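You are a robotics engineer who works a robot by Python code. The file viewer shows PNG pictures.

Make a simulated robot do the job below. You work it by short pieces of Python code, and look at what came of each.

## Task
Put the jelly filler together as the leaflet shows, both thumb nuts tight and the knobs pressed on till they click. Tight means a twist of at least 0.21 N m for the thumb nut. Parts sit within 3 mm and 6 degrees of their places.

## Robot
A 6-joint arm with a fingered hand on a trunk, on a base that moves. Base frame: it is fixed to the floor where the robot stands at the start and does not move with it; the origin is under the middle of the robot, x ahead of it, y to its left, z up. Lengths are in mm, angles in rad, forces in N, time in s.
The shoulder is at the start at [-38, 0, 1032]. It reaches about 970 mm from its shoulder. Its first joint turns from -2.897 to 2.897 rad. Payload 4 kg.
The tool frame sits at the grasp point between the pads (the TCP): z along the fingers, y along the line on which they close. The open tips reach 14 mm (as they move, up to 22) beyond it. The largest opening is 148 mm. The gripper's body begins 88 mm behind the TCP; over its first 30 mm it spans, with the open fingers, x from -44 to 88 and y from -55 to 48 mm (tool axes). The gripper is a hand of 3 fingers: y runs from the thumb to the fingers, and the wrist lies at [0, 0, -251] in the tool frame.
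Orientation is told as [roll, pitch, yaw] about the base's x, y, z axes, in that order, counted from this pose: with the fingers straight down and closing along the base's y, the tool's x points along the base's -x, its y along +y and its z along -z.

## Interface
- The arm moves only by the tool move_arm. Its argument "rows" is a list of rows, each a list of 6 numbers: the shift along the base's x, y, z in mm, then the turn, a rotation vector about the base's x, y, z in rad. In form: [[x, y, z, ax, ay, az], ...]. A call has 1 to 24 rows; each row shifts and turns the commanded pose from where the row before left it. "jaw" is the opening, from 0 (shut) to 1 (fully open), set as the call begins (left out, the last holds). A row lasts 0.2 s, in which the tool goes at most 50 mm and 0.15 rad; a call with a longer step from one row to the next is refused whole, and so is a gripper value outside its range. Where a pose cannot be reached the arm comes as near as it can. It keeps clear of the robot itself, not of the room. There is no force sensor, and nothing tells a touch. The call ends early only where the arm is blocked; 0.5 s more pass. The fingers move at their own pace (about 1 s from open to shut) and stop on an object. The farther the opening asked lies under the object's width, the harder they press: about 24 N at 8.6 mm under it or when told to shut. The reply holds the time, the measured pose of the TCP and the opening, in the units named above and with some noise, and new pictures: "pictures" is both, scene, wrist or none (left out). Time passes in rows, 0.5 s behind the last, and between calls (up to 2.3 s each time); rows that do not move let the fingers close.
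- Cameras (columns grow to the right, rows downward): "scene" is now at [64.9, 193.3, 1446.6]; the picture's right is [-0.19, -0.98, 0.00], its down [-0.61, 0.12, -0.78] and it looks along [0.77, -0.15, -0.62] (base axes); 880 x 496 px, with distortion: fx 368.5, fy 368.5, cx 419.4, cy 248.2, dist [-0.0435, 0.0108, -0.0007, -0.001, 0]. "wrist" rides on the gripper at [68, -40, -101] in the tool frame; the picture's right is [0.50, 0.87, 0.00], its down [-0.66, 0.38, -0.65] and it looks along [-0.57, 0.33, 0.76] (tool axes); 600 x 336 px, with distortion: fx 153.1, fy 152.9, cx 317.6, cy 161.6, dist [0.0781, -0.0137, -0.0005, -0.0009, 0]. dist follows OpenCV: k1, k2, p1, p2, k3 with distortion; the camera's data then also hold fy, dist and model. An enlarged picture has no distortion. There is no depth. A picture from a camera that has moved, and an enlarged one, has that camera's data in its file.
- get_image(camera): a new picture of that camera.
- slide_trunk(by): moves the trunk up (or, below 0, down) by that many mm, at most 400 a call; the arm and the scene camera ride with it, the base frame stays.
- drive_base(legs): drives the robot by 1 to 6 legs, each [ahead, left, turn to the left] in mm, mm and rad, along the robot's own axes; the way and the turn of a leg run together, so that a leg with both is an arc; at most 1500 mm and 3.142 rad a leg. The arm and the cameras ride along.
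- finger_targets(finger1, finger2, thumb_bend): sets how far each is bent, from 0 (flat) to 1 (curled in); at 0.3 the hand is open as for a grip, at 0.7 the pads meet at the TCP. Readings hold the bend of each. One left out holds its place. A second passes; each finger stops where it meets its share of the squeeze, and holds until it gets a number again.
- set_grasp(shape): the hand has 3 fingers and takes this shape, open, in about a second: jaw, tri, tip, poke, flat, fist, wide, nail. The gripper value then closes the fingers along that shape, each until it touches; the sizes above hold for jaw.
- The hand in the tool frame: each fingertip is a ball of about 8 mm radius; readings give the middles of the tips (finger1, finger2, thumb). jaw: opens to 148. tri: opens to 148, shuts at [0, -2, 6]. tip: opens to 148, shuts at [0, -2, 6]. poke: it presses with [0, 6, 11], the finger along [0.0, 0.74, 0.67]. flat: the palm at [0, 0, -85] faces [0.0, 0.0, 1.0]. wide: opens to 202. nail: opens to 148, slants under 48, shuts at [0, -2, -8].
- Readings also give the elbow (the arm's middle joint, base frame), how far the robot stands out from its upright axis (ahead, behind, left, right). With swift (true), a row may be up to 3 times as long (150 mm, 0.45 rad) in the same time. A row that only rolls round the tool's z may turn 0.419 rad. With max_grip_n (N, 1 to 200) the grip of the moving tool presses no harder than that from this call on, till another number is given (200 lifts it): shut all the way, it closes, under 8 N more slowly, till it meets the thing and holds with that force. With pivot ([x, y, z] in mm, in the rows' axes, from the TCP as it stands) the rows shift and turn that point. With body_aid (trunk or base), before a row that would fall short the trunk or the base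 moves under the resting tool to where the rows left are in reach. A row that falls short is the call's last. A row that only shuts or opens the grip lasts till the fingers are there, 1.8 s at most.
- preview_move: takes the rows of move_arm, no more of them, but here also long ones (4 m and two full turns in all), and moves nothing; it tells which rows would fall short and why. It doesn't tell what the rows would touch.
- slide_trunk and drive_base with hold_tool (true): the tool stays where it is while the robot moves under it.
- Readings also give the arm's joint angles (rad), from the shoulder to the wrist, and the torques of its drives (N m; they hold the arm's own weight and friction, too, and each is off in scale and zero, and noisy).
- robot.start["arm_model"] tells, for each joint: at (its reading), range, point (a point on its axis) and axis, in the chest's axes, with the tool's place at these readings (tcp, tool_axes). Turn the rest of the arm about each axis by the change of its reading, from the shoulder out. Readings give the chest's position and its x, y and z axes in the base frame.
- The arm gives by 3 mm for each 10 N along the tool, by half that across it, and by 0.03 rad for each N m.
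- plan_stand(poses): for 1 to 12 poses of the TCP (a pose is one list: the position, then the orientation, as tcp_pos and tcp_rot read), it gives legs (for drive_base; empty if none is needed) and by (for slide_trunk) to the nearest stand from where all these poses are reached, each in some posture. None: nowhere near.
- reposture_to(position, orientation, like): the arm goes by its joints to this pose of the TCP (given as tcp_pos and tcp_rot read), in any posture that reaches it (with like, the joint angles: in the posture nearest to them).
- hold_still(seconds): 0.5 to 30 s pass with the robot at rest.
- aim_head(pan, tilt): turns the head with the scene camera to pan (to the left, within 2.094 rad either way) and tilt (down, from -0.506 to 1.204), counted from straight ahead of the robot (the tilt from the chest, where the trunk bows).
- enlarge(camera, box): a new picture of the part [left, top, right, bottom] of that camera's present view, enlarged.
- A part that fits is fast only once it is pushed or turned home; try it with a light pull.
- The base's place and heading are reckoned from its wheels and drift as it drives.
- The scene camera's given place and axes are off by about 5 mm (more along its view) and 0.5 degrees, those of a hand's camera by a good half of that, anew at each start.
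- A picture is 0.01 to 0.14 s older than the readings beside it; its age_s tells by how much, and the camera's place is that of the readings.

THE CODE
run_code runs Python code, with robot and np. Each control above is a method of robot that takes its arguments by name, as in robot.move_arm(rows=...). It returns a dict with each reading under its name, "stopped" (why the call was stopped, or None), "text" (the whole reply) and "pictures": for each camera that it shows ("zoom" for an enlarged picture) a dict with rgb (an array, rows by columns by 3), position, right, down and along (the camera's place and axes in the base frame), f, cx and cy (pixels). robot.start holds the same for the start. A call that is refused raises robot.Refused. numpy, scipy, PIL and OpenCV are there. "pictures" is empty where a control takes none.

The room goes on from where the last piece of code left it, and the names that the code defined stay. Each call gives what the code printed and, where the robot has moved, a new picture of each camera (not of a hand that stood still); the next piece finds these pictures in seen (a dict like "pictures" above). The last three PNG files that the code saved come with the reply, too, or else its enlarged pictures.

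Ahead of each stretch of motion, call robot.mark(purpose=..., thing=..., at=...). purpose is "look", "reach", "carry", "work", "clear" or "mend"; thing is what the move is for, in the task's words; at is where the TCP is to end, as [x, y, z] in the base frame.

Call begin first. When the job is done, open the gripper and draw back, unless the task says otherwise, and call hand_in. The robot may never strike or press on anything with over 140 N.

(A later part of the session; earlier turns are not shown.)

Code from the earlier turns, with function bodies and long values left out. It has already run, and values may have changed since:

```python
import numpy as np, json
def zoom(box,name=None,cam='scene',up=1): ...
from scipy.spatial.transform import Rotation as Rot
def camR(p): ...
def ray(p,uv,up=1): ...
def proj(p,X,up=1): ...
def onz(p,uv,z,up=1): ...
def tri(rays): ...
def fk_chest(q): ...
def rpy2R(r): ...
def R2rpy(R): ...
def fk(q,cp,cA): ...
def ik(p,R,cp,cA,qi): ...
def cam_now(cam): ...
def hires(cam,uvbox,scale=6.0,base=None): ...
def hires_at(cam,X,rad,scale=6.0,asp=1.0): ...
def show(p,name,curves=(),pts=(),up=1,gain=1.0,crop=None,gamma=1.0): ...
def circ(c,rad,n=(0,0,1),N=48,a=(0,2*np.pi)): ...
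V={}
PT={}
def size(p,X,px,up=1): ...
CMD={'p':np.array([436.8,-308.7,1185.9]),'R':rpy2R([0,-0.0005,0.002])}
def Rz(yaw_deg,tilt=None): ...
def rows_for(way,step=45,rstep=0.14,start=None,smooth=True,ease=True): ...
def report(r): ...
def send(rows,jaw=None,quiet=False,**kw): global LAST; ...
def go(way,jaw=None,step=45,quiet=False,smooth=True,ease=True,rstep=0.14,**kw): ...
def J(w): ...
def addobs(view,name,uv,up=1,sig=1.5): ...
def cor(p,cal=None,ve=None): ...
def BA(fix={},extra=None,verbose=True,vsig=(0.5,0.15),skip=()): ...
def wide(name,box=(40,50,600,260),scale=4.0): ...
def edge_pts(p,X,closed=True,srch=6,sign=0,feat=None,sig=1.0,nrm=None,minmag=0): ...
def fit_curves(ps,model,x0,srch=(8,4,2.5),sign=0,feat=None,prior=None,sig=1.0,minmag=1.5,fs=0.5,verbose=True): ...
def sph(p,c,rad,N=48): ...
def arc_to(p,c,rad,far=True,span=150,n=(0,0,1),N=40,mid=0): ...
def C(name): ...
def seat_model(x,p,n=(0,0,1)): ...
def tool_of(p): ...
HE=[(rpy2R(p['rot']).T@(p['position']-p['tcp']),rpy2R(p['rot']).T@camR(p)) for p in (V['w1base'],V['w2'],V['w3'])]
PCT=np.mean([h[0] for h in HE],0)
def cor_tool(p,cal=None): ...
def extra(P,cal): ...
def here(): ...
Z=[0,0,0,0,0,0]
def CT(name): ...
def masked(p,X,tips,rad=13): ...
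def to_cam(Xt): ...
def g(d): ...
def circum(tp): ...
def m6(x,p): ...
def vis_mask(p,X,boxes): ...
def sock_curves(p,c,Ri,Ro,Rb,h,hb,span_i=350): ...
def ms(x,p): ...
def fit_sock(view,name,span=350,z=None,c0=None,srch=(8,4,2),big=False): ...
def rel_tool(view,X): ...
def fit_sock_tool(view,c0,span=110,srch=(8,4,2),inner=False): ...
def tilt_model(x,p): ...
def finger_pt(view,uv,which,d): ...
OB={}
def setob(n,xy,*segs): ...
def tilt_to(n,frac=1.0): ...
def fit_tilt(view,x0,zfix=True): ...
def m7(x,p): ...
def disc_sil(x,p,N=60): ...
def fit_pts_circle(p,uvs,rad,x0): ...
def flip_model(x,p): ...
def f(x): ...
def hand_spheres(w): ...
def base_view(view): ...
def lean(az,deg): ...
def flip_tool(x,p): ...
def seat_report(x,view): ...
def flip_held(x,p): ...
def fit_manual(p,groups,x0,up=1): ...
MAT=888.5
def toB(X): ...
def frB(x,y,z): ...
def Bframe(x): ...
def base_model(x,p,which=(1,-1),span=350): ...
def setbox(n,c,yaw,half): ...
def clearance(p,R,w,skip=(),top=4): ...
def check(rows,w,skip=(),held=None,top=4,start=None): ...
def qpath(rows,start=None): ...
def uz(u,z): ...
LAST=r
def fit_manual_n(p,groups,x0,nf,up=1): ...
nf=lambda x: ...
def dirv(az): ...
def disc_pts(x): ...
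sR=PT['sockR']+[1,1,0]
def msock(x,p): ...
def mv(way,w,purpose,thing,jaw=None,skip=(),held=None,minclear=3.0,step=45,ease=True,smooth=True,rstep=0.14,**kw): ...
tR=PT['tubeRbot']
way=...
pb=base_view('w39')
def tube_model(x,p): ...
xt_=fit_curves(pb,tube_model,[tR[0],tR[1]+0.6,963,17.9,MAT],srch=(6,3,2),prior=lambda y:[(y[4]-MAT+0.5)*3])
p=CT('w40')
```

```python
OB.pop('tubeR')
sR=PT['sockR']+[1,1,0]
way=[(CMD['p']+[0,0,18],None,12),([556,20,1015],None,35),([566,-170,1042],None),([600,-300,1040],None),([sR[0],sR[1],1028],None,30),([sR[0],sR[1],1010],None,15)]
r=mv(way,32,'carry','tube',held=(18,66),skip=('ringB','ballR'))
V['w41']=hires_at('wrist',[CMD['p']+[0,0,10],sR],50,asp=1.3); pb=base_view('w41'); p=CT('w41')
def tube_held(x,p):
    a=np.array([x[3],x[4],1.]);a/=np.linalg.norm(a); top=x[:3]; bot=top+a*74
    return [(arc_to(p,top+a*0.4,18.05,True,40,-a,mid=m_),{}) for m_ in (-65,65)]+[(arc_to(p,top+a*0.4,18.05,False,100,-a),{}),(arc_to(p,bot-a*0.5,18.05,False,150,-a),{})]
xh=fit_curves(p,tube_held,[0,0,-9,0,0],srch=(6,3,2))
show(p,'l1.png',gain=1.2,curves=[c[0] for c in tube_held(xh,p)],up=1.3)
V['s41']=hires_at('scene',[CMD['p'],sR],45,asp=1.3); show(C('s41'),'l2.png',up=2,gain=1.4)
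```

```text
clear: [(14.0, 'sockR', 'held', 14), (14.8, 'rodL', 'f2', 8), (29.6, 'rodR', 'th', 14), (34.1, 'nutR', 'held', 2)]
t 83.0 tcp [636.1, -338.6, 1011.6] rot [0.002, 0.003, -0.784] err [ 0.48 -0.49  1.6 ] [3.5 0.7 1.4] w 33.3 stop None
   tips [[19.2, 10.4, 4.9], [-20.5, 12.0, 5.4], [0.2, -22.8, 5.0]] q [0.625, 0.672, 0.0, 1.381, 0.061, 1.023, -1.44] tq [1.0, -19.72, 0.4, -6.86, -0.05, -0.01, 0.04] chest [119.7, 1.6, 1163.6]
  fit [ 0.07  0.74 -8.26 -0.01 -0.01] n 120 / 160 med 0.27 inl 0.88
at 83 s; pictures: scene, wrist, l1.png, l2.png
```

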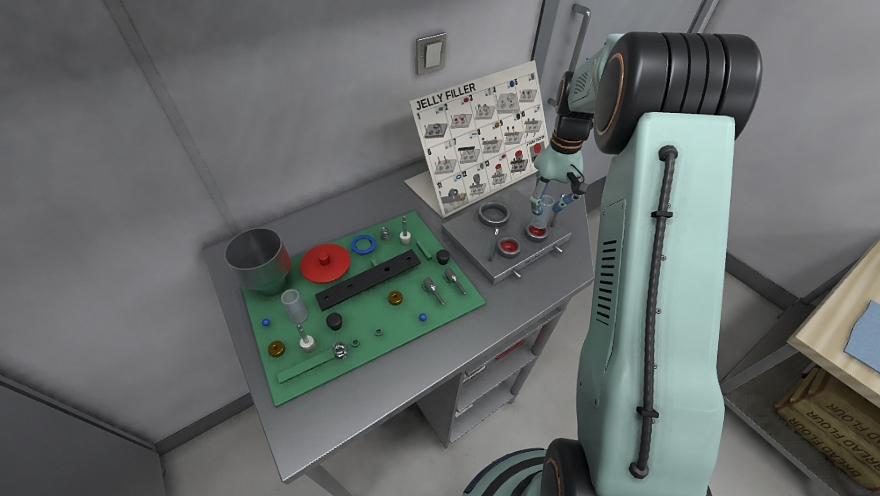

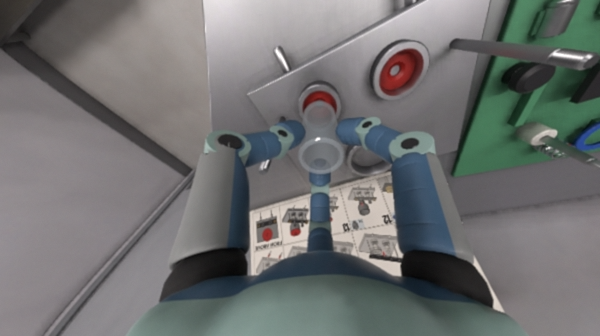

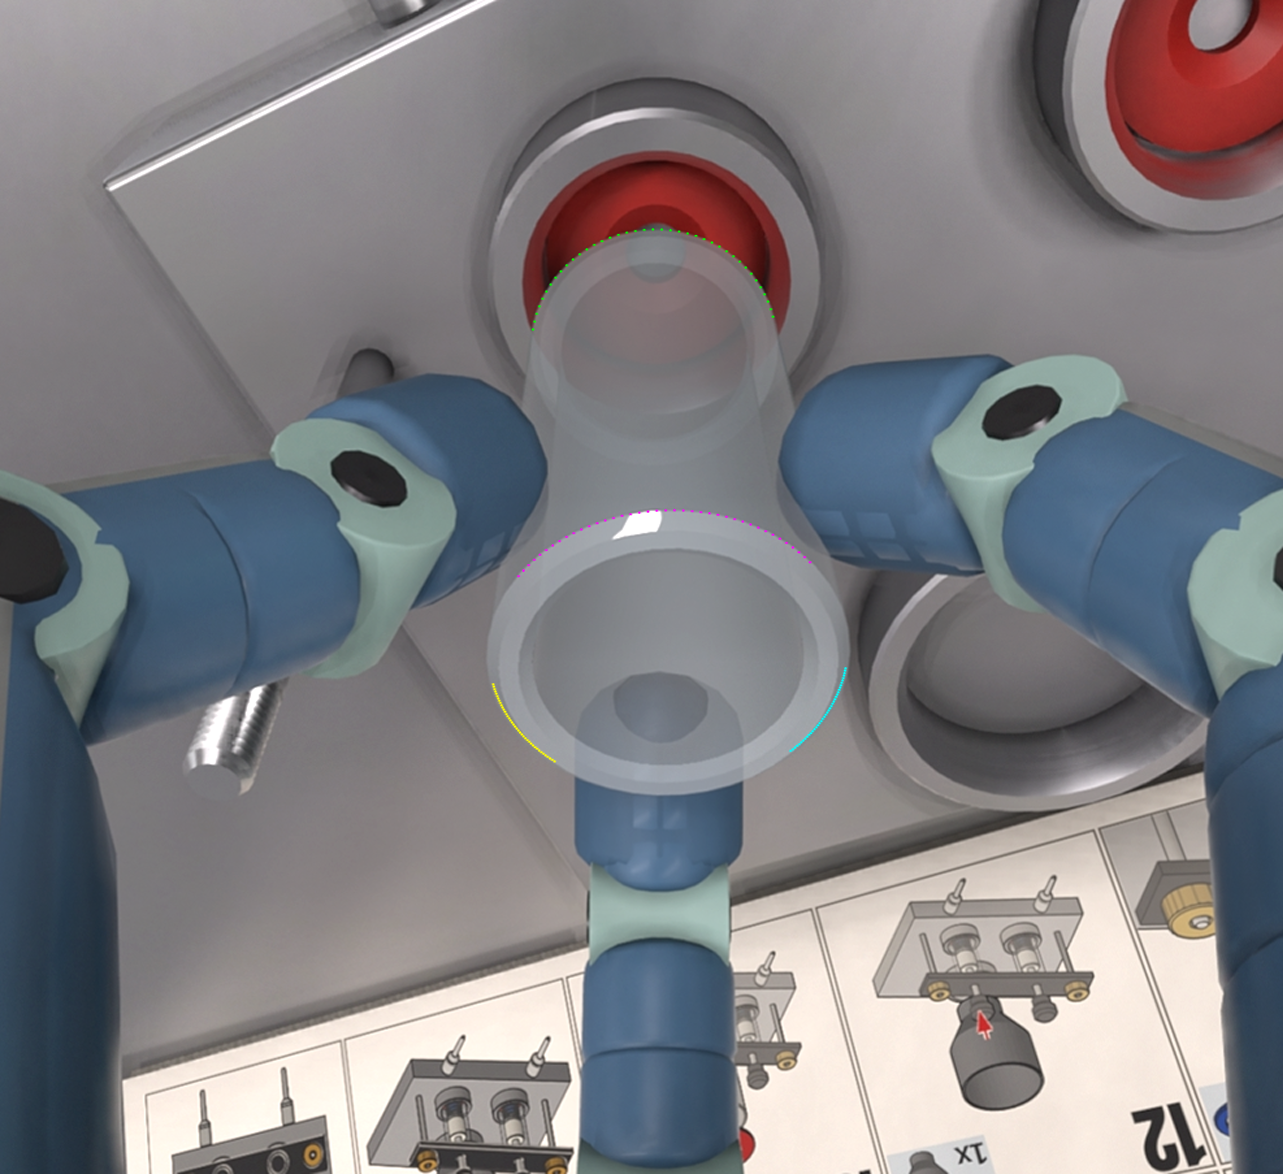

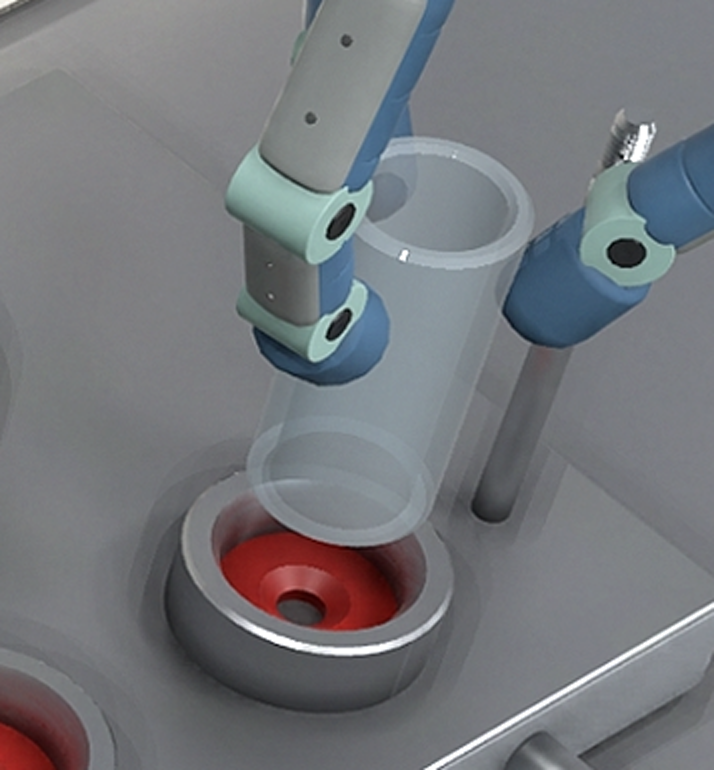

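```python
def sock_fit(pb,c0,span=200,zsig=1.5):
    def m(x,p): return [(arc_to(p,x[:3],21.1,False,span,N=60),{}),(arc_to(p,x[:3]-[0,0,18.1],27.1,False,110),{})]
    x=fit_curves(pb,m,c0,srch=(9,4,2),prior=lambda y:[(y[2]-c0[2])/zsig]); return x,[c[0] for c in m(x,pb)]
xR,cv=sock_fit(pb,np.r_[sR[:2],928.3])
a=np.array([xh[3],xh[4],1.]);a/=np.linalg.norm(a); bot=CMD['p']+CMD['R']@(xh[:3]+74*a); print('bottom',bot,'offset',xR-bot,'tilt',CMD['R']@a*57.3)
show(pb,'l1.png',curves=cv,crop=[330,30,680,350],up=1)
d=xR-bot
tg=CMD['p']+[d[0],d[1],d[2]-12.1+1.0]
r=mv([(tg+[0,0,14],None,8),(tg,None,5)],32,'carry','tube',skip=('sockR',))
V['w42']=hires_at('wrist',[CMD['p']+[0,0,10],sR],45,asp=1.3); pb=base_view('w42'); p=CT('w42')
xh2=fit_curves(p,tube_held,xh,srch=(6,3,2)); xR2,cv=sock_fit(pb,xR,span=120)
a=np.array([xh2[3],xh2[4],1.]);a/=np.linalg.norm(a); bot=CMD['p']+CMD['R']@(xh2[:3]+74*a); print('bottom',bot,'offset',xR2-bot)
show(pb,'l1.png',curves=cv,gain=1.2)
V['s42']=hires_at('scene',[CMD['p'],sR],45,asp=1.3); show(C('s42'),'l2.png',up=2,gain=1.4)
```

```text
fit [ 635.07 -337.66  926.84] n 76 / 100 med 0.31 inl 0.79
bottom [ 636.4  -338.5   944.27] offset [ -1.33   0.85 -17.43] tilt [  0.23  -0.75 -57.29]
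clear: [(29.7, 'rodR', 'th', 0), (48.9, 'sockL', 'f1', 5), (55.8, 'plate', 'f1', 5), (65.4, 'sockH', 'f2', 5)]
t 84.5 tcp [636.0, -338.0, 982.2] rot [0.002, 0.003, -0.784] err [ 1.71 -0.74  0.73] [3.5 0.7 1.4] w 33.3 stop None
   tips [[19.2, 10.4, 4.9], [-20.3, 10.4, 5.3], [0.2, -22.8, 5.0]] q [0.621, 0.703, 0.0, 1.414, 0.063, 0.958, -1.442] tq [0.89, -19.87, 0.48, -6.63, -0.06, -0.04, 0.08] chest [119.7, 1.6, 1163.6]
  fit [-0.64  1.05 -7.6  -0.02 -0.  ] n 115 / 160 med 0.57 inl 0.73
  fit [ 633.58 -337.85  934.3 ] n 68 / 100 med 0.51 inl 0.71
bottom [ 636.26 -338.22  915.08] offset [-2.69  0.37 19.21]
at 85 s; pictures: scene, wrist, l1.png, l2.png
```

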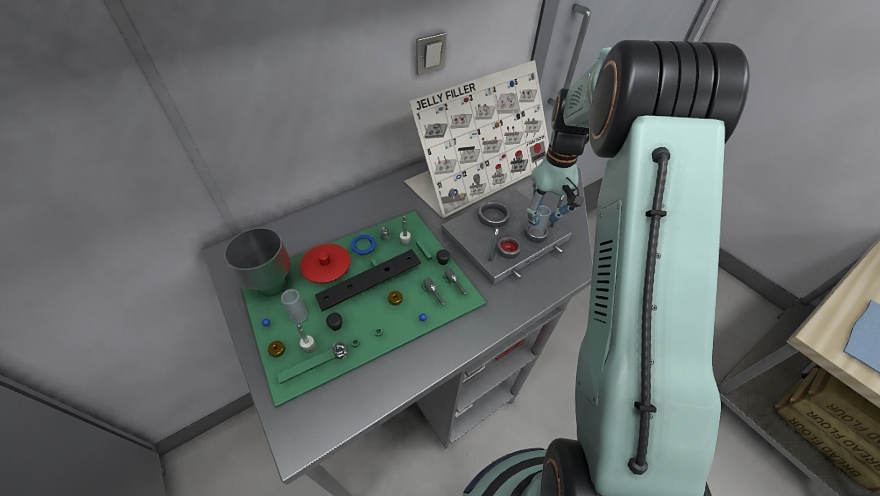

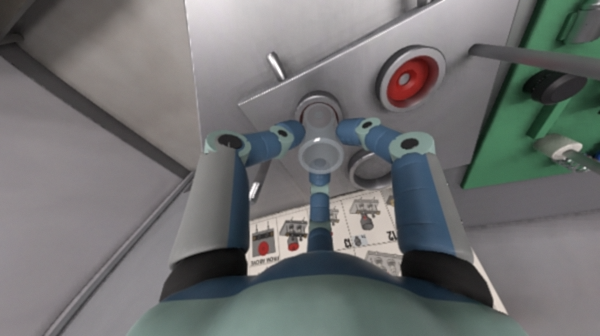

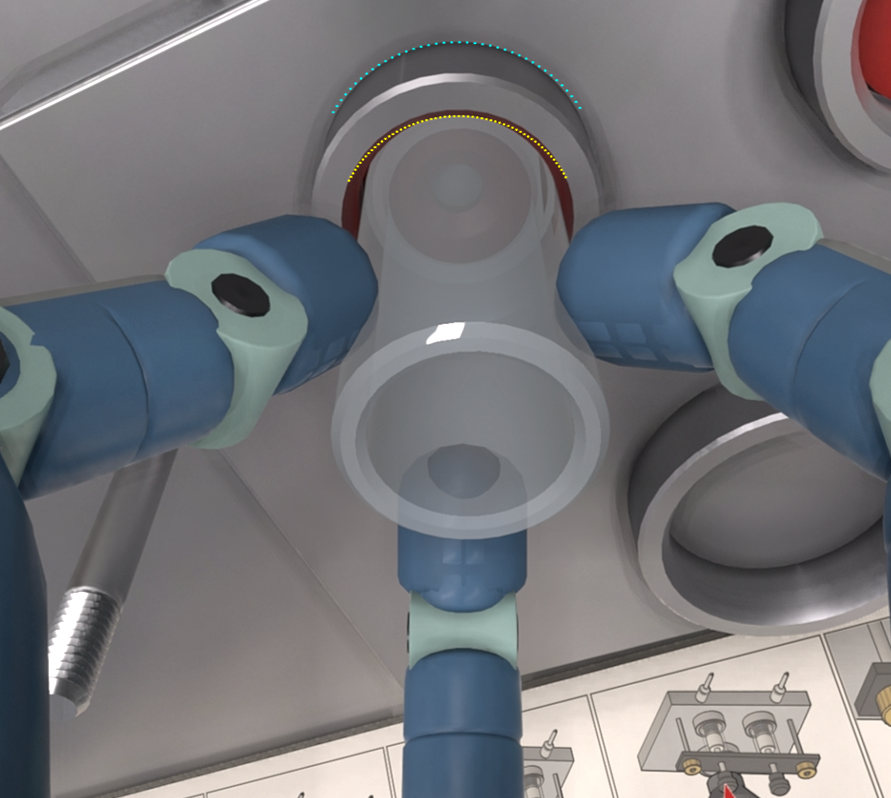

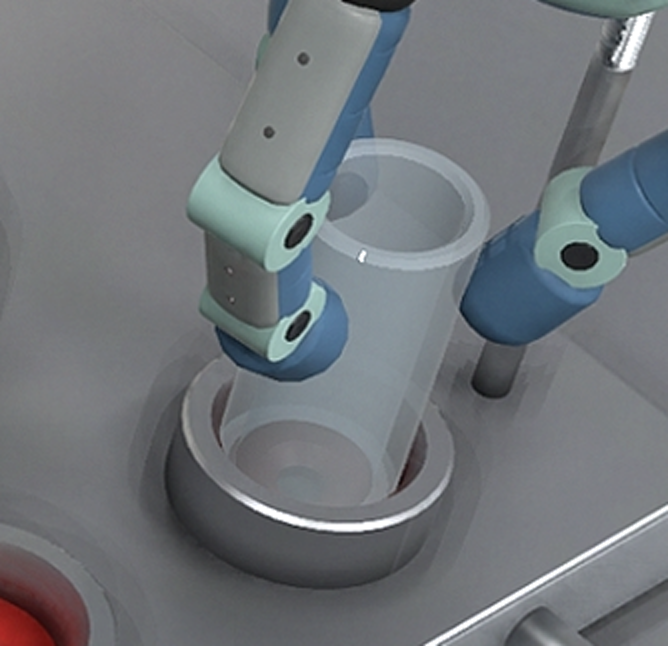

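```python
robot.mark(purpose='clear',thing='tube',at=(CMD['p']+[0,0,50]).tolist())
r=send([[0,0,-1.2,0,0,0]],pictures='none',quiet=True)
r=send([Z],jaw=J(52),pictures='none',quiet=True)
setob('tubeR',PT['sockR'],(18,917,992))
tL=PT['tubeLbot']
for psi in (-45,-30,-15,0): print(psi,clearance(np.r_[tL[:2],954],Rz(psi),52,('tubeL',)))
way=[(CMD['p']+[0,0,35],None,25),([630,-300,1050],Rz(-42)),([640,-150,1052],Rz(-35)),([664,190,1012],Rz(-17)),([tL[0],tL[1],1000],Rz(-15),30),([tL[0],tL[1],982],Rz(-15),18)]
r=mv(way,52,'reach','tube')
V['w43']=hires_at('wrist',[[tL[0],tL[1],963],tL],42,asp=1.3); pb=base_view('w43')
xt_=fit_curves(pb,tube_model,[tL[0],tL[1],962,18.1,MAT],srch=(12,6,3,2),prior=lambda y:[(y[4]-MAT+0.5)*3])
show(pb,'l1.png',gain=1.2,curves=[c[0] for c in tube_model(xt_,pb)])
```

```text
-45 [(7.9, 'hopper', 'f2'), (36.3, 'knobL', 'th'), (37.1, 'pistL', 'th'), (42.7, 'ballL', 'f1')]
-30 [(-3.5, 'hopper', 'f2'), (36.6, 'knobL', 'th'), (46.7, 'nutL', 'f1'), (47.5, 'ballL', 'f1')]
-15 [(-9.2, 'hopper', 'f2'), (39.7, 'knobL', 'th'), (40.2, 'pistL', 'f1'), (45.4, 'nutL', 'f1')]
0 [(-7.4, 'hopper', 'f2'), (26.3, 'pistL', 'f1'), (45.2, 'knobL', 'th'), (46.5, 'nutL', 'f1')]
clear: [(-5.6, 'hopper', 'f2', 17), (6.4, 'tubeR', 'th', 1), (11.1, 'tubeL', 'f2', 17), (19.5, 'rodL', 'f1', 4)]
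Traceback (most recent call last):
  File "code82", line 9, in <module>
    r=mv(way,52,'reach','tube')
  File "code78", line 4, in mv
    if check(rows,w,skip,held)<minclear: raise RuntimeError('too close, not moved')
                                         ^^^^^^^^^^^^^^^^^^^^^^^^^^^^^^^^^^^^^^^^^^
RuntimeError: too close, not moved
at 86 s; pictures: scene, wrist
```

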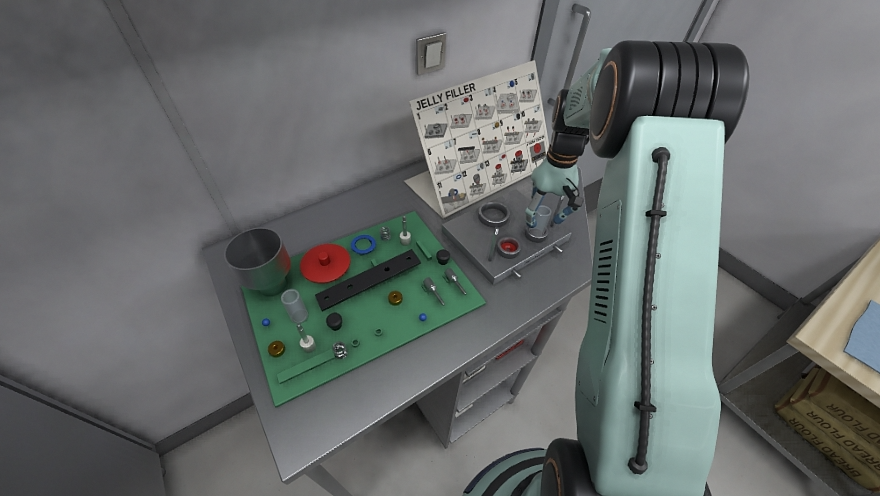

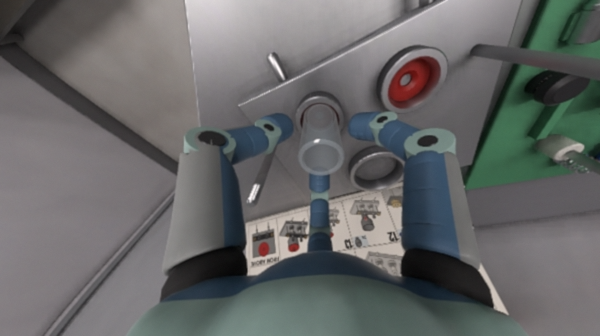

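```python
for psi in (-55,-65,-75): print(psi,clearance(np.r_[tL[:2],954],Rz(psi),52,('tubeL',)))
way=[(CMD['p']+[0,0,35],None,25),([630,-300,1050],Rz(-47)),([640,-150,1052],Rz(-52)),([660,190,1012],Rz(-62)),([tL[0],tL[1],1000],Rz(-63),30),([tL[0],tL[1],982],Rz(-63),18)]
r=mv(way,52,'reach','tube')
V['w43']=hires_at('wrist',[[tL[0],tL[1],963],tL],42,asp=1.3); pb=base_view('w43')
xt_=fit_curves(pb,tube_model,[tL[0],tL[1],962,18.1,MAT],srch=(12,6,3,2),prior=lambda y:[(y[4]-MAT+0.5)*3])
show(pb,'l1.png',gain=1.2,curves=[c[0] for c in tube_model(xt_,pb)])
```

```text
-55 [(17.3, 'hopper', 'f2'), (28.5, 'pistL', 'th'), (37.8, 'knobL', 'th'), (40.7, 'ballL', 'f1')]
-65 [(20.3, 'pistL', 'th'), (27.3, 'hopper', 'f2'), (39.8, 'ballL', 'f1'), (40.5, 'knobL', 'th')]
-75 [(13.6, 'pistL', 'th'), (29.5, 'hopper', 'f1'), (39.9, 'ballL', 'f1'), (44.2, 'knobL', 'th')]
clear: [(6.4, 'tubeR', 'th', 1), (10.8, 'tubeL', 'f2', 17), (19.7, 'rodL', 'th', 6), (26.1, 'hopper', 'f2', 17)]
t 90.1 tcp [666.0, 234.1, 981.0] rot [-0.003, -0.002, -1.098] err [-1.35 -2.19 -1.  ] [-3.1  1.8  1.6] w 53.7 stop None
   tips [[28.8, 17.9, 5.4], [-28.6, 17.0, 5.3], [0.2, -33.7, 4.8]] q [-0.429, 0.634, 0.0, 1.536, -0.049, 0.895, -0.012] tq [-0.44, -18.07, 0.66, -6.67, 0.04, -0.05, 0.06] chest [119.7, 1.6, 1163.6]
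  fit [671.53 235.42 953.66  19.46 888.  ] n 42 / 80 med 0.49 inl 0.74
at 90 s; pictures: scene, wrist, l1.png
```

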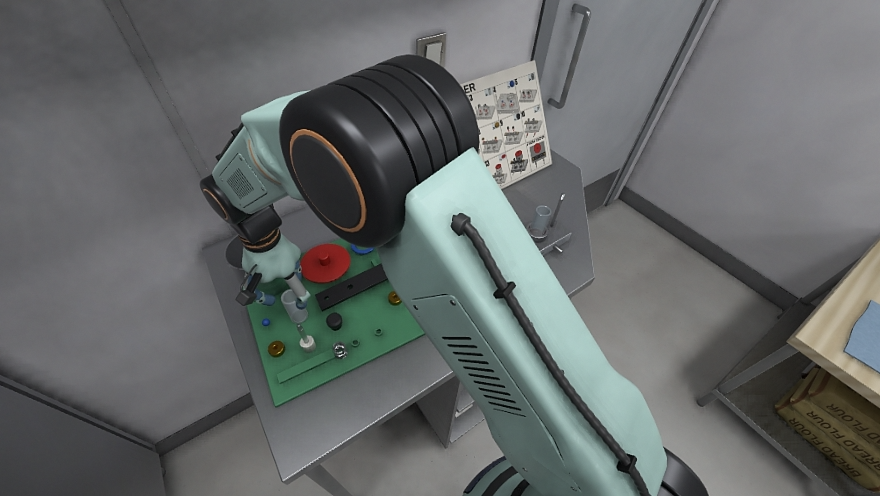

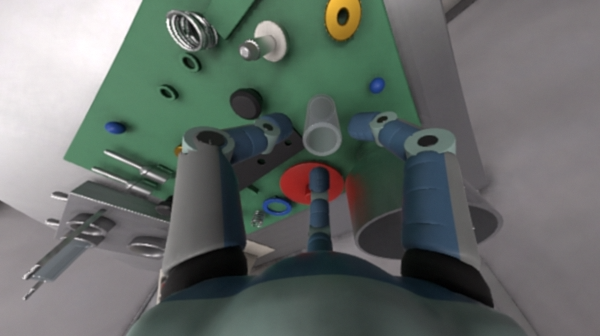

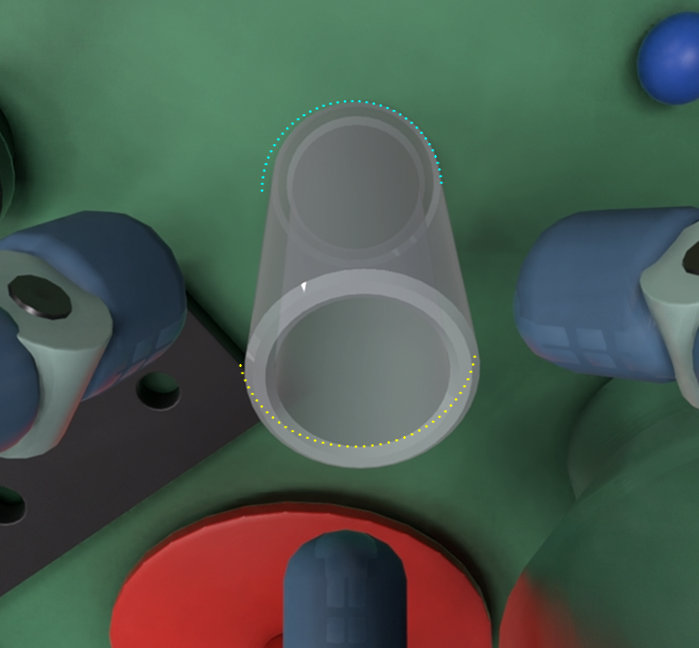

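```python
c0=onz(pb,(362,366),962.5)
xt_=fit_curves(pb,tube_model,[c0[0],c0[1],962.5,18.1,MAT+0.3],srch=(4,2),prior=lambda y:[(y[2]-y[4]-73.7)*5,(y[3]-18.1)*20])
show(pb,'l1.png',gain=1.2,curves=[c[0] for c in tube_model(xt_,pb)])
assert np.linalg.norm(xt_[:2]-CMD['p'][:2])<5
r=mv([([xt_[0],xt_[1],xt_[2]-7.5],None)],52,'reach','tube',step=14,skip=('tubeL',))
r=send([Z,Z],jaw=J(29),max_grip_n=10,pictures='none'); print(circum(LAST['fingertips']))
V['w44']=hires_at('wrist',[[tL[0],tL[1],963],tL],42,asp=1.3); p=CT('w44')
xh=fit_curves(p,tube_held,[0,0,-8.5,0,0],srch=(6,3,2))
show(p,'l2.png',gain=1.2,curves=[c[0] for c in tube_held(xh,p)])
```

```text
fit [672.94 235.68 956.27  18.67 882.57] n 44 / 80 med 0.19 inl 0.89
Traceback (most recent call last):
  File "code84", line 5, in <module>
    assert np.linalg.norm(xt_[:2]-CMD['p'][:2])<5
           ^^^^^^^^^^^^^^^^^^^^^^^^^^^^^^^^^^^^^^
AssertionError
at 90 s; pictures: l1.png
```

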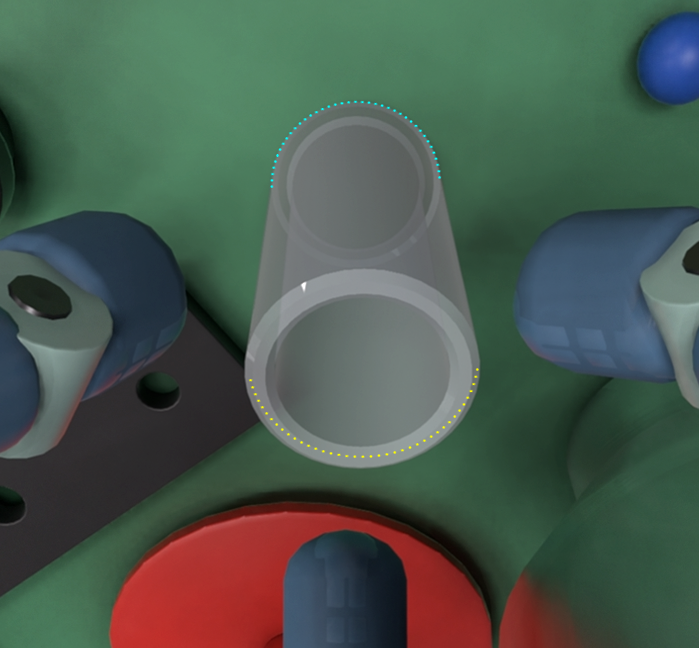

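```python
GRN=(-0.5,1,-0.5)
def tube_model(x,p):
    return [(arc_to(p,[x[0],x[1],x[2]-0.4],18.1,True,170),{'feat':GRN,'sign':1}),(arc_to(p,[x[0],x[1],x[2]-73.2],18.1,False,170),{'feat':GRN,'sign':1})]
xt_=fit_curves(pb,tube_model,[tL[0]+1,tL[1]+1,962.5],srch=(16,8,4,2),minmag=0.7)
show(pb,'l1.png',gain=1.2,curves=[c[0] for c in tube_model(xt_,pb)])
assert np.linalg.norm(xt_[:2]-CMD['p'][:2])<4.5 and abs(xt_[2]-962.5)<2.5
r=mv([([xt_[0],xt_[1],xt_[2]-7.5],None)],52,'reach','tube',step=14,skip=('tubeL',))
r=send([Z,Z],jaw=J(29),max_grip_n=10,pictures='none'); print(circum(LAST['fingertips']))
V['w44']=hires_at('wrist',[[tL[0],tL[1],963],tL],42,asp=1.3); p=CT('w44')
xh=fit_curves(p,tube_held,[0,0,-8.5,0,0],srch=(6,3,2))
show(p,'l2.png',gain=1.2,curves=[c[0] for c in tube_held(xh,p)])
```

```text
fit [670.4  237.01 963.7 ] n 75 / 80 med 0.32 inl 0.96
clear: [(22.8, 'hopper', 'f2', 1), (24.5, 'pistL', 'th', 1), (41.2, 'ballL', 'f1', 1), (42.7, 'knobL', 'th', 1)]
t 90.9 tcp [669.6, 236.1, 955.5] rot [-0.003, -0.002, -1.098] err [-0.8  -0.91 -0.7 ] [-3.1  1.8  1.6] w 53.7 stop None
   tips [[28.8, 17.9, 5.4], [-28.6, 17.0, 5.3], [0.2, -33.7, 4.8]] q [-0.428, 0.679, 0.0, 1.532, -0.049, 0.853, -0.014] tq [-0.82, -19.34, 0.63, -6.27, -0.03, -0.08, 0.05] chest [119.7, 1.6, 1163.6]
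t 92.1 tcp [669.5, 236.1, 955.6] rot [-0.003, -0.002, -1.098] err [-0.9  -0.91 -0.6 ] [-3.1  1.8  1.6] w 34.9 stop None
   tips [[20.0, 10.8, 5.2], [-20.5, 11.9, 4.8], [0.4, -22.6, 5.1]] q [-0.428, 0.679, 0.0, 1.532, -0.049, 0.853, -0.014] tq [-1.22, -19.2, 0.5, -6.24, -0.06, -0.01, 0.09] chest [119.7, 1.6, 1163.6]
(array([-0.55,  0.41]), np.float64(23.02624526817636))
  fit [-0.03 -0.7  -7.32  0.    0.01] n 160 / 160 med 0.1 inl 1.0
at 92 s; pictures: scene, wrist, l1.png, l2.png
```

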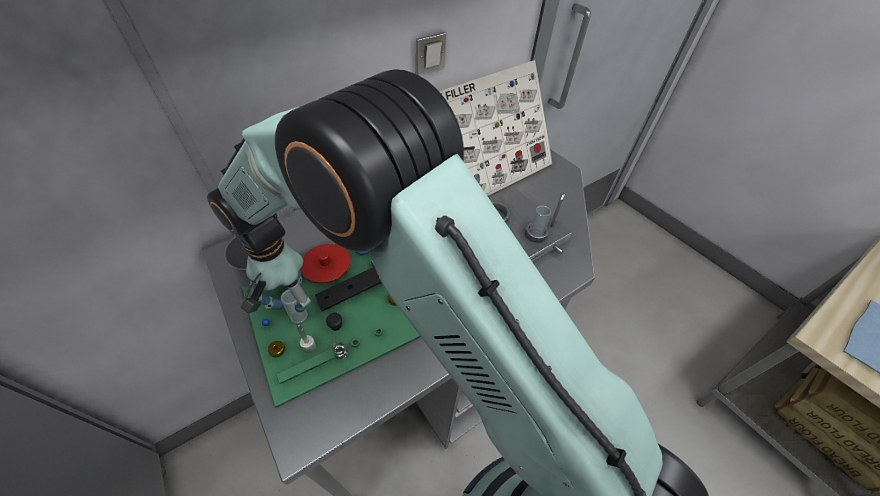

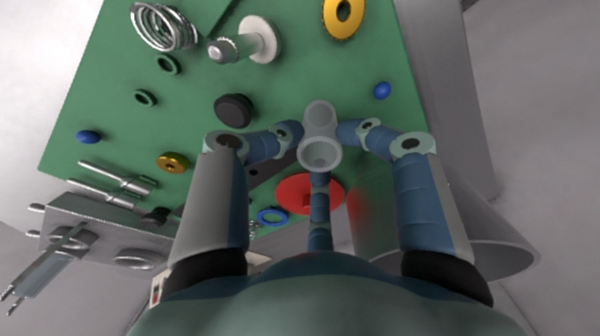

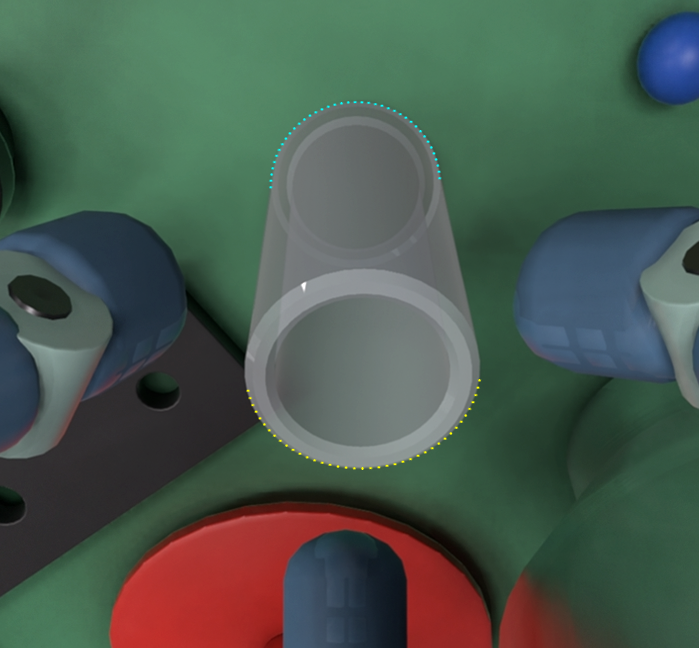

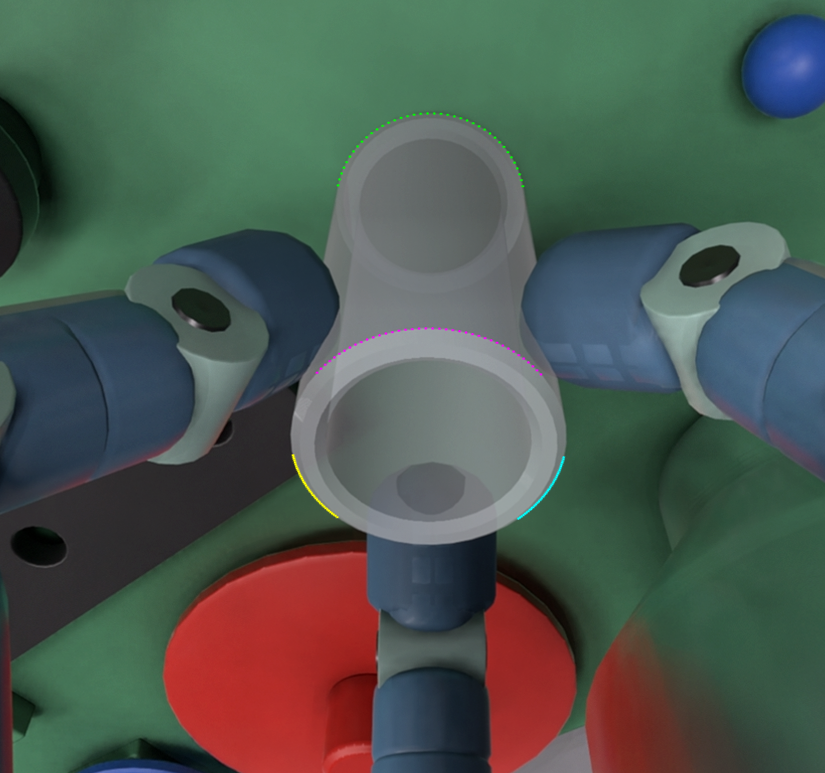

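```python
OB.pop('tubeL')
sL_=PT['sockL']+[0.5,0.5,0]
way=[(CMD['p']+[0,0,18],None,12),([662,190,1015],Rz(-58),35),([585,-60,1042],Rz(-25)),([562,-190,1042],Rz(-10)),([580,-250,1042],Rz(-5),35),([sL_[0],sL_[1],1030],Rz(-5),28),([sL_[0],sL_[1],1010],Rz(-5),14)]
r=mv(way,32,'carry','tube',held=(18,67))
V['w45']=hires_at('wrist',[CMD['p']+[0,0,10],sL_],45,asp=1.2); pb=base_view('w45'); p=CT('w45')
xh=fit_curves(p,tube_held,xh,srch=(6,3,2))
xL,cv=sock_fit(pb,np.r_[sL_[:2],928.3])
a=np.array([xh[3],xh[4],1.]);a/=np.linalg.norm(a); bot=CMD['p']+CMD['R']@(xh[:3]+74*a); print('bottom',bot,'offset',xL-bot,'tilt',CMD['R']@a*57.3)
show(pb,'l1.png',gain=1.2,curves=cv+[circ(bot,18)])
V['s45']=hires_at('scene',[CMD['p'],sL_,sR],45,asp=1.3); show(C('s45'),'l2.png',up=2,gain=1.4)
```

```text
clear: [(13.0, 'sockL', 'held', 17), (17.7, 'rodL', 'f2', 13), (20.9, 'knobL', 'held', 3), (23.4, 'hopper', 'f2', 0)]
t 96.1 tcp [623.2, -252.7, 1009.4] rot [-0.005, -0.001, -0.088] err [ 0.38 -2.88 -0.6 ] [-5.1 -0.6 -0.7] w 35.0 stop None
   tips [[20.0, 10.8, 5.2], [-20.5, 11.9, 4.8], [0.4, -22.6, 5.1]] q [0.503, 0.527, 0.0, 1.646, 0.051, 0.892, -2.011] tq [0.38, -17.85, 0.63, -6.42, -0.07, -0.08, 0.08] chest [119.8, 1.6, 1163.6]
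  fit [-0.84 -0.28 -6.17  0.01  0.01] n 130 / 160 med 0.3 inl 0.79
  fit [ 624.25 -246.38  922.32] n 81 / 100 med 0.44 inl 0.83
bottom [ 622.89 -249.39  942.17] offset [  1.36   3.01 -19.86] tilt [ -0.58   0.61 -57.29]
at 96 s; pictures: scene, wrist, l1.png, l2.png
```

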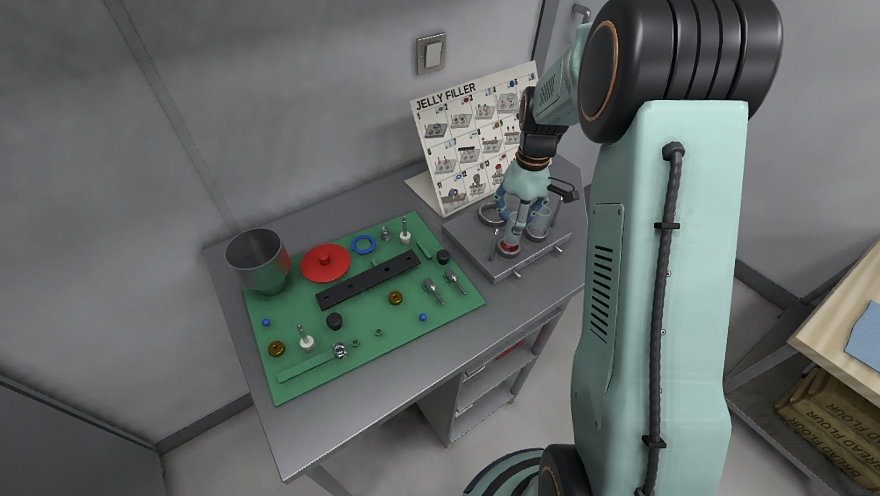

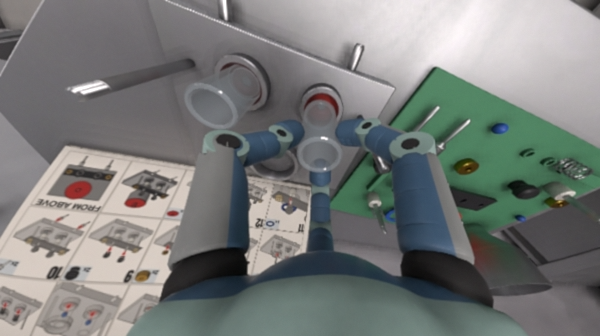

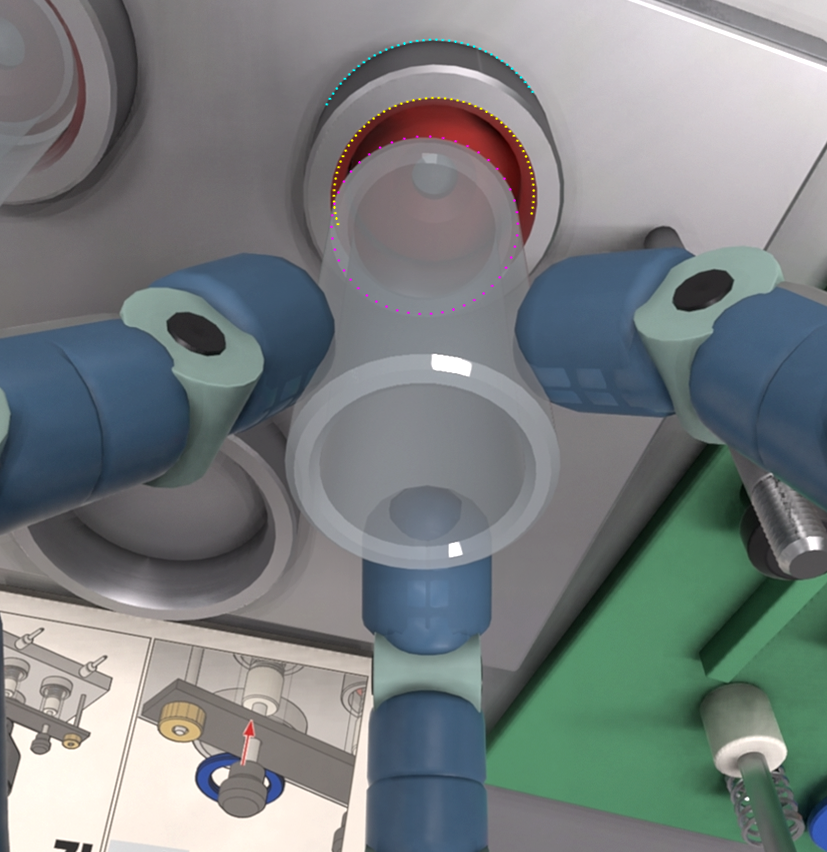

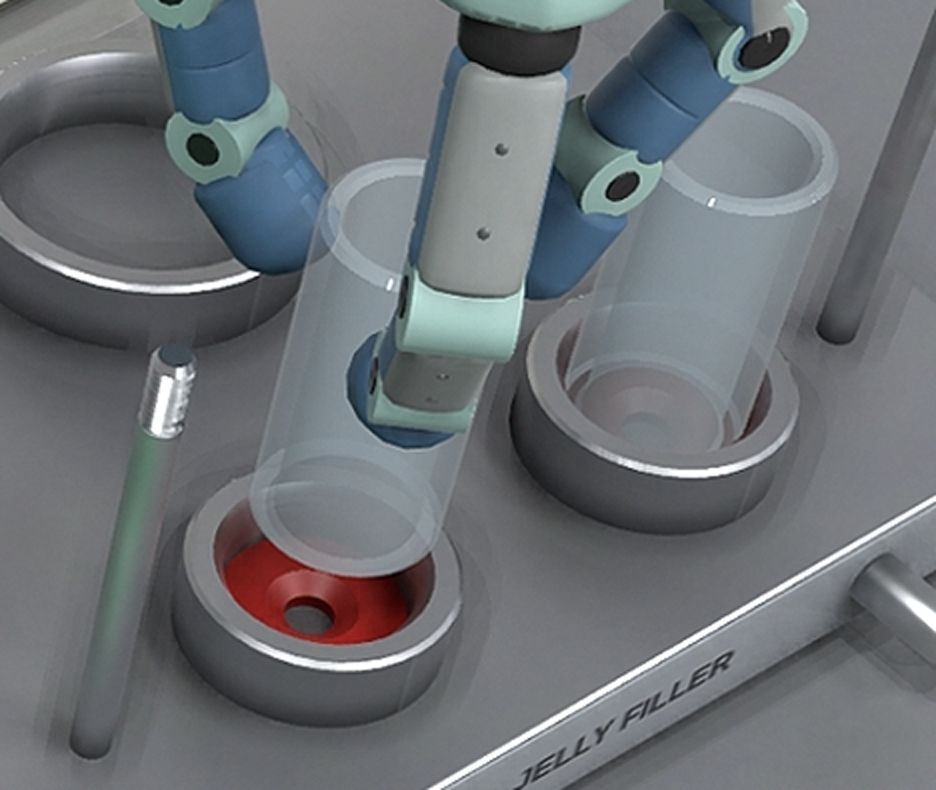

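```python
PCT=np.mean([h[0] for h in HE],0) if False else PCT
def est_pose(p):
    """true tool pose at a view: mean of the tcp reading, the camera's given place and the joints"""
    T1,R1=p['tcp'],rpy2R(p['rot']); T2,R2=tool_of(p); T3,R3,_=fk(p['q'],np.array([119.68,1.6,1163.6]),np.array(LAST['chest axes']))
    return (T1,T2,T3),(R1,R2,R3)
E=[];ER=[]
for k,p in V.items():
    if p['cam']=='wrist' and 'q' in p and p['t']>6:
        Ts,Rs=est_pose(p); E.append(np.r_[Ts[1]-Ts[0],Ts[2]-Ts[0]]); ER.append(np.r_[Rot.from_matrix(Rs[1]@Rs[0].T).as_rotvec(),Rot.from_matrix(Rs[2]@Rs[0].T).as_rotvec()]*1000)
E=np.array(E);ER=np.array(ER); print(len(E),E.mean(0),E.std(0),(E[:,:3]-E[:,3:]).std(0)); print(ER.mean(0),ER.std(0))
FKB=E[:,3:].mean(0)
def true_view(view):
    p=V[view]; Ts,Rs=est_pose(p); T=0.35*Ts[0]+0.2*Ts[1]+0.45*(Ts[2]-FKB); R=Rot.from_matrix(Rs).mean([0.4,0.2,0.4]).as_matrix()
    q=dict(CT(view)); Rc=R@camR(q); q.update(position=T+R@q['position'],right=Rc[:,0],down=Rc[:,1],along=Rc[:,2],T=T,R=R); return q
def sock_fit(pb,c0,span=200):
    def m(x,p): return [(arc_to(p,[x[0],x[1],c0[2]],21.1*x[2],False,span,N=60),{})]
    x=fit_curves(pb,m,[c0[0],c0[1],1],srch=(9,4,2)); return np.r_[x[:2],c0[2]],[c[0] for c in m(x,pb)]
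pt=true_view('w45'); print(pt['T'],pt['T']-CMD['p'])
xL,cv=sock_fit(pt,PT['sockL'],span=190)
xh=fit_curves(CT('w45'),tube_held,np.r_[xh[:2],-7.3,0,0],srch=(5,3,2),prior=lambda y:[(y[2]+7.3)*10])
a=np.array([xh[3],xh[4],1.]);a/=np.linalg.norm(a); bot=pt['T']+pt['R']@(xh[:3]+74*a); print('bottom',bot,'offset',xL-bot)
ps_=C('s45')
xs_=fit_curves(ps_,lambda x,p:[(arc_to(p,[x[0],x[1],bot[2]+0.5],18.05,False,150),{})],bot[:2],srch=(8,4,2)); print('scene offset',PT['sockL'][:2]-xs_)
show(ps_,'l2.png',up=2,gain=1.4,curves=[circ(np.r_[xs_,bot[2]+0.5],18.05),circ(PT['sockL'],21.1),circ(PT['sockR'],21.1),circ(np.r_[PT['sockR'][:2],991.5],18)])
```

```text
47 [-0.69 -0.42 -0.77 -0.9  -0.38  0.4 ] [0.86 0.88 0.71 0.65 0.67 0.66] [0.7  0.76 0.66]
[-1.47 -0.35  0.76  0.07  0.36  0.33] [1.27 1.49 1.44 1.03 1.21 1.43]
[ 623.43 -252.12 1009.2 ] [ 0.61 -2.3  -0.8 ]
  fit [ 622.53 -250.29    0.99] n 59 / 60 med 0.1 inl 0.97
  fit [-0.3  -0.65 -7.33  0.01  0.01] n 126 / 160 med 0.12 inl 0.93
bottom [ 623.22 -252.11  942.54] offset [ -0.69   1.82 -12.72]
  fit [ 624.   -253.39] n 40 / 40 med 0.06 inl 1.0
scene offset [-1.68  3.07]
at 96 s; pictures: l2.png
```

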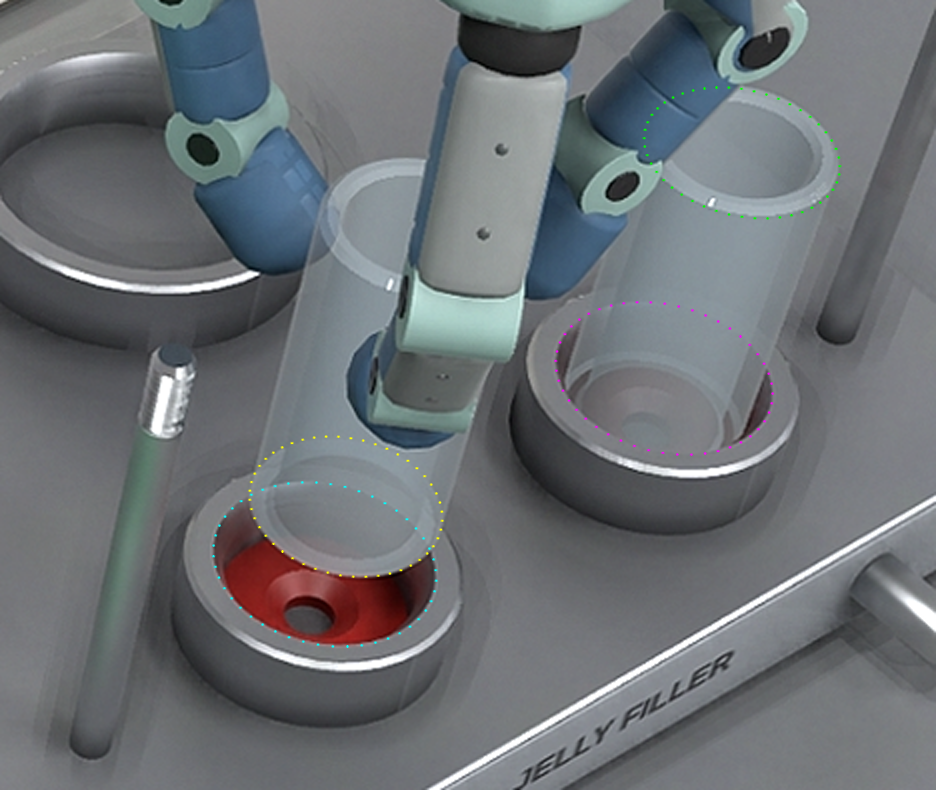

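```python
tg=CMD['p']+[-0.5,2.0,-25.6]
r=mv([(tg+[0,0,15],None,7),(tg,None,5)],32,'carry','tube',skip=('sockL',))
V['s46']=hires_at('scene',[CMD['p'],sL_,sR],40,asp=1.3); ps_=C('s46')
show(ps_,'l2.png',up=2,gain=1.4,curves=[circ(np.r_[PT['sockL'][:2],991.2],18),circ(np.r_[PT['sockL'][:2],917.7],18)])
V['w46']=hires_at('wrist',[CMD['p']+[0,0,10],sL_],40,asp=1.2); show(V['w46'],'l1.png',gain=1.2)
```

```text
clear: [(25.0, 'rodL', 'f1', 2), (26.8, 'tubeR', 'th', 5), (54.8, 'sockR', 'th', 5), (58.7, 'plate', 'f1', 5)]
t 97.6 tcp [622.6, -248.1, 984.2] rot [-0.005, -0.002, -0.088] err [ 0.28 -0.28 -0.2 ] [-5.2 -1.6 -0.7] w 35.1 stop None
   tips [[18.3, 10.7, 5.5], [-20.5, 11.9, 4.8], [0.4, -22.6, 5.1]] q [0.496, 0.557, 0.0, 1.676, 0.052, 0.833, -2.009] tq [0.55, -17.94, 0.62, -6.03, -0.05, 0.02, 0.08] chest [119.7, 1.6, 1163.6]
at 98 s; pictures: scene, wrist, l2.png, l1.png
```

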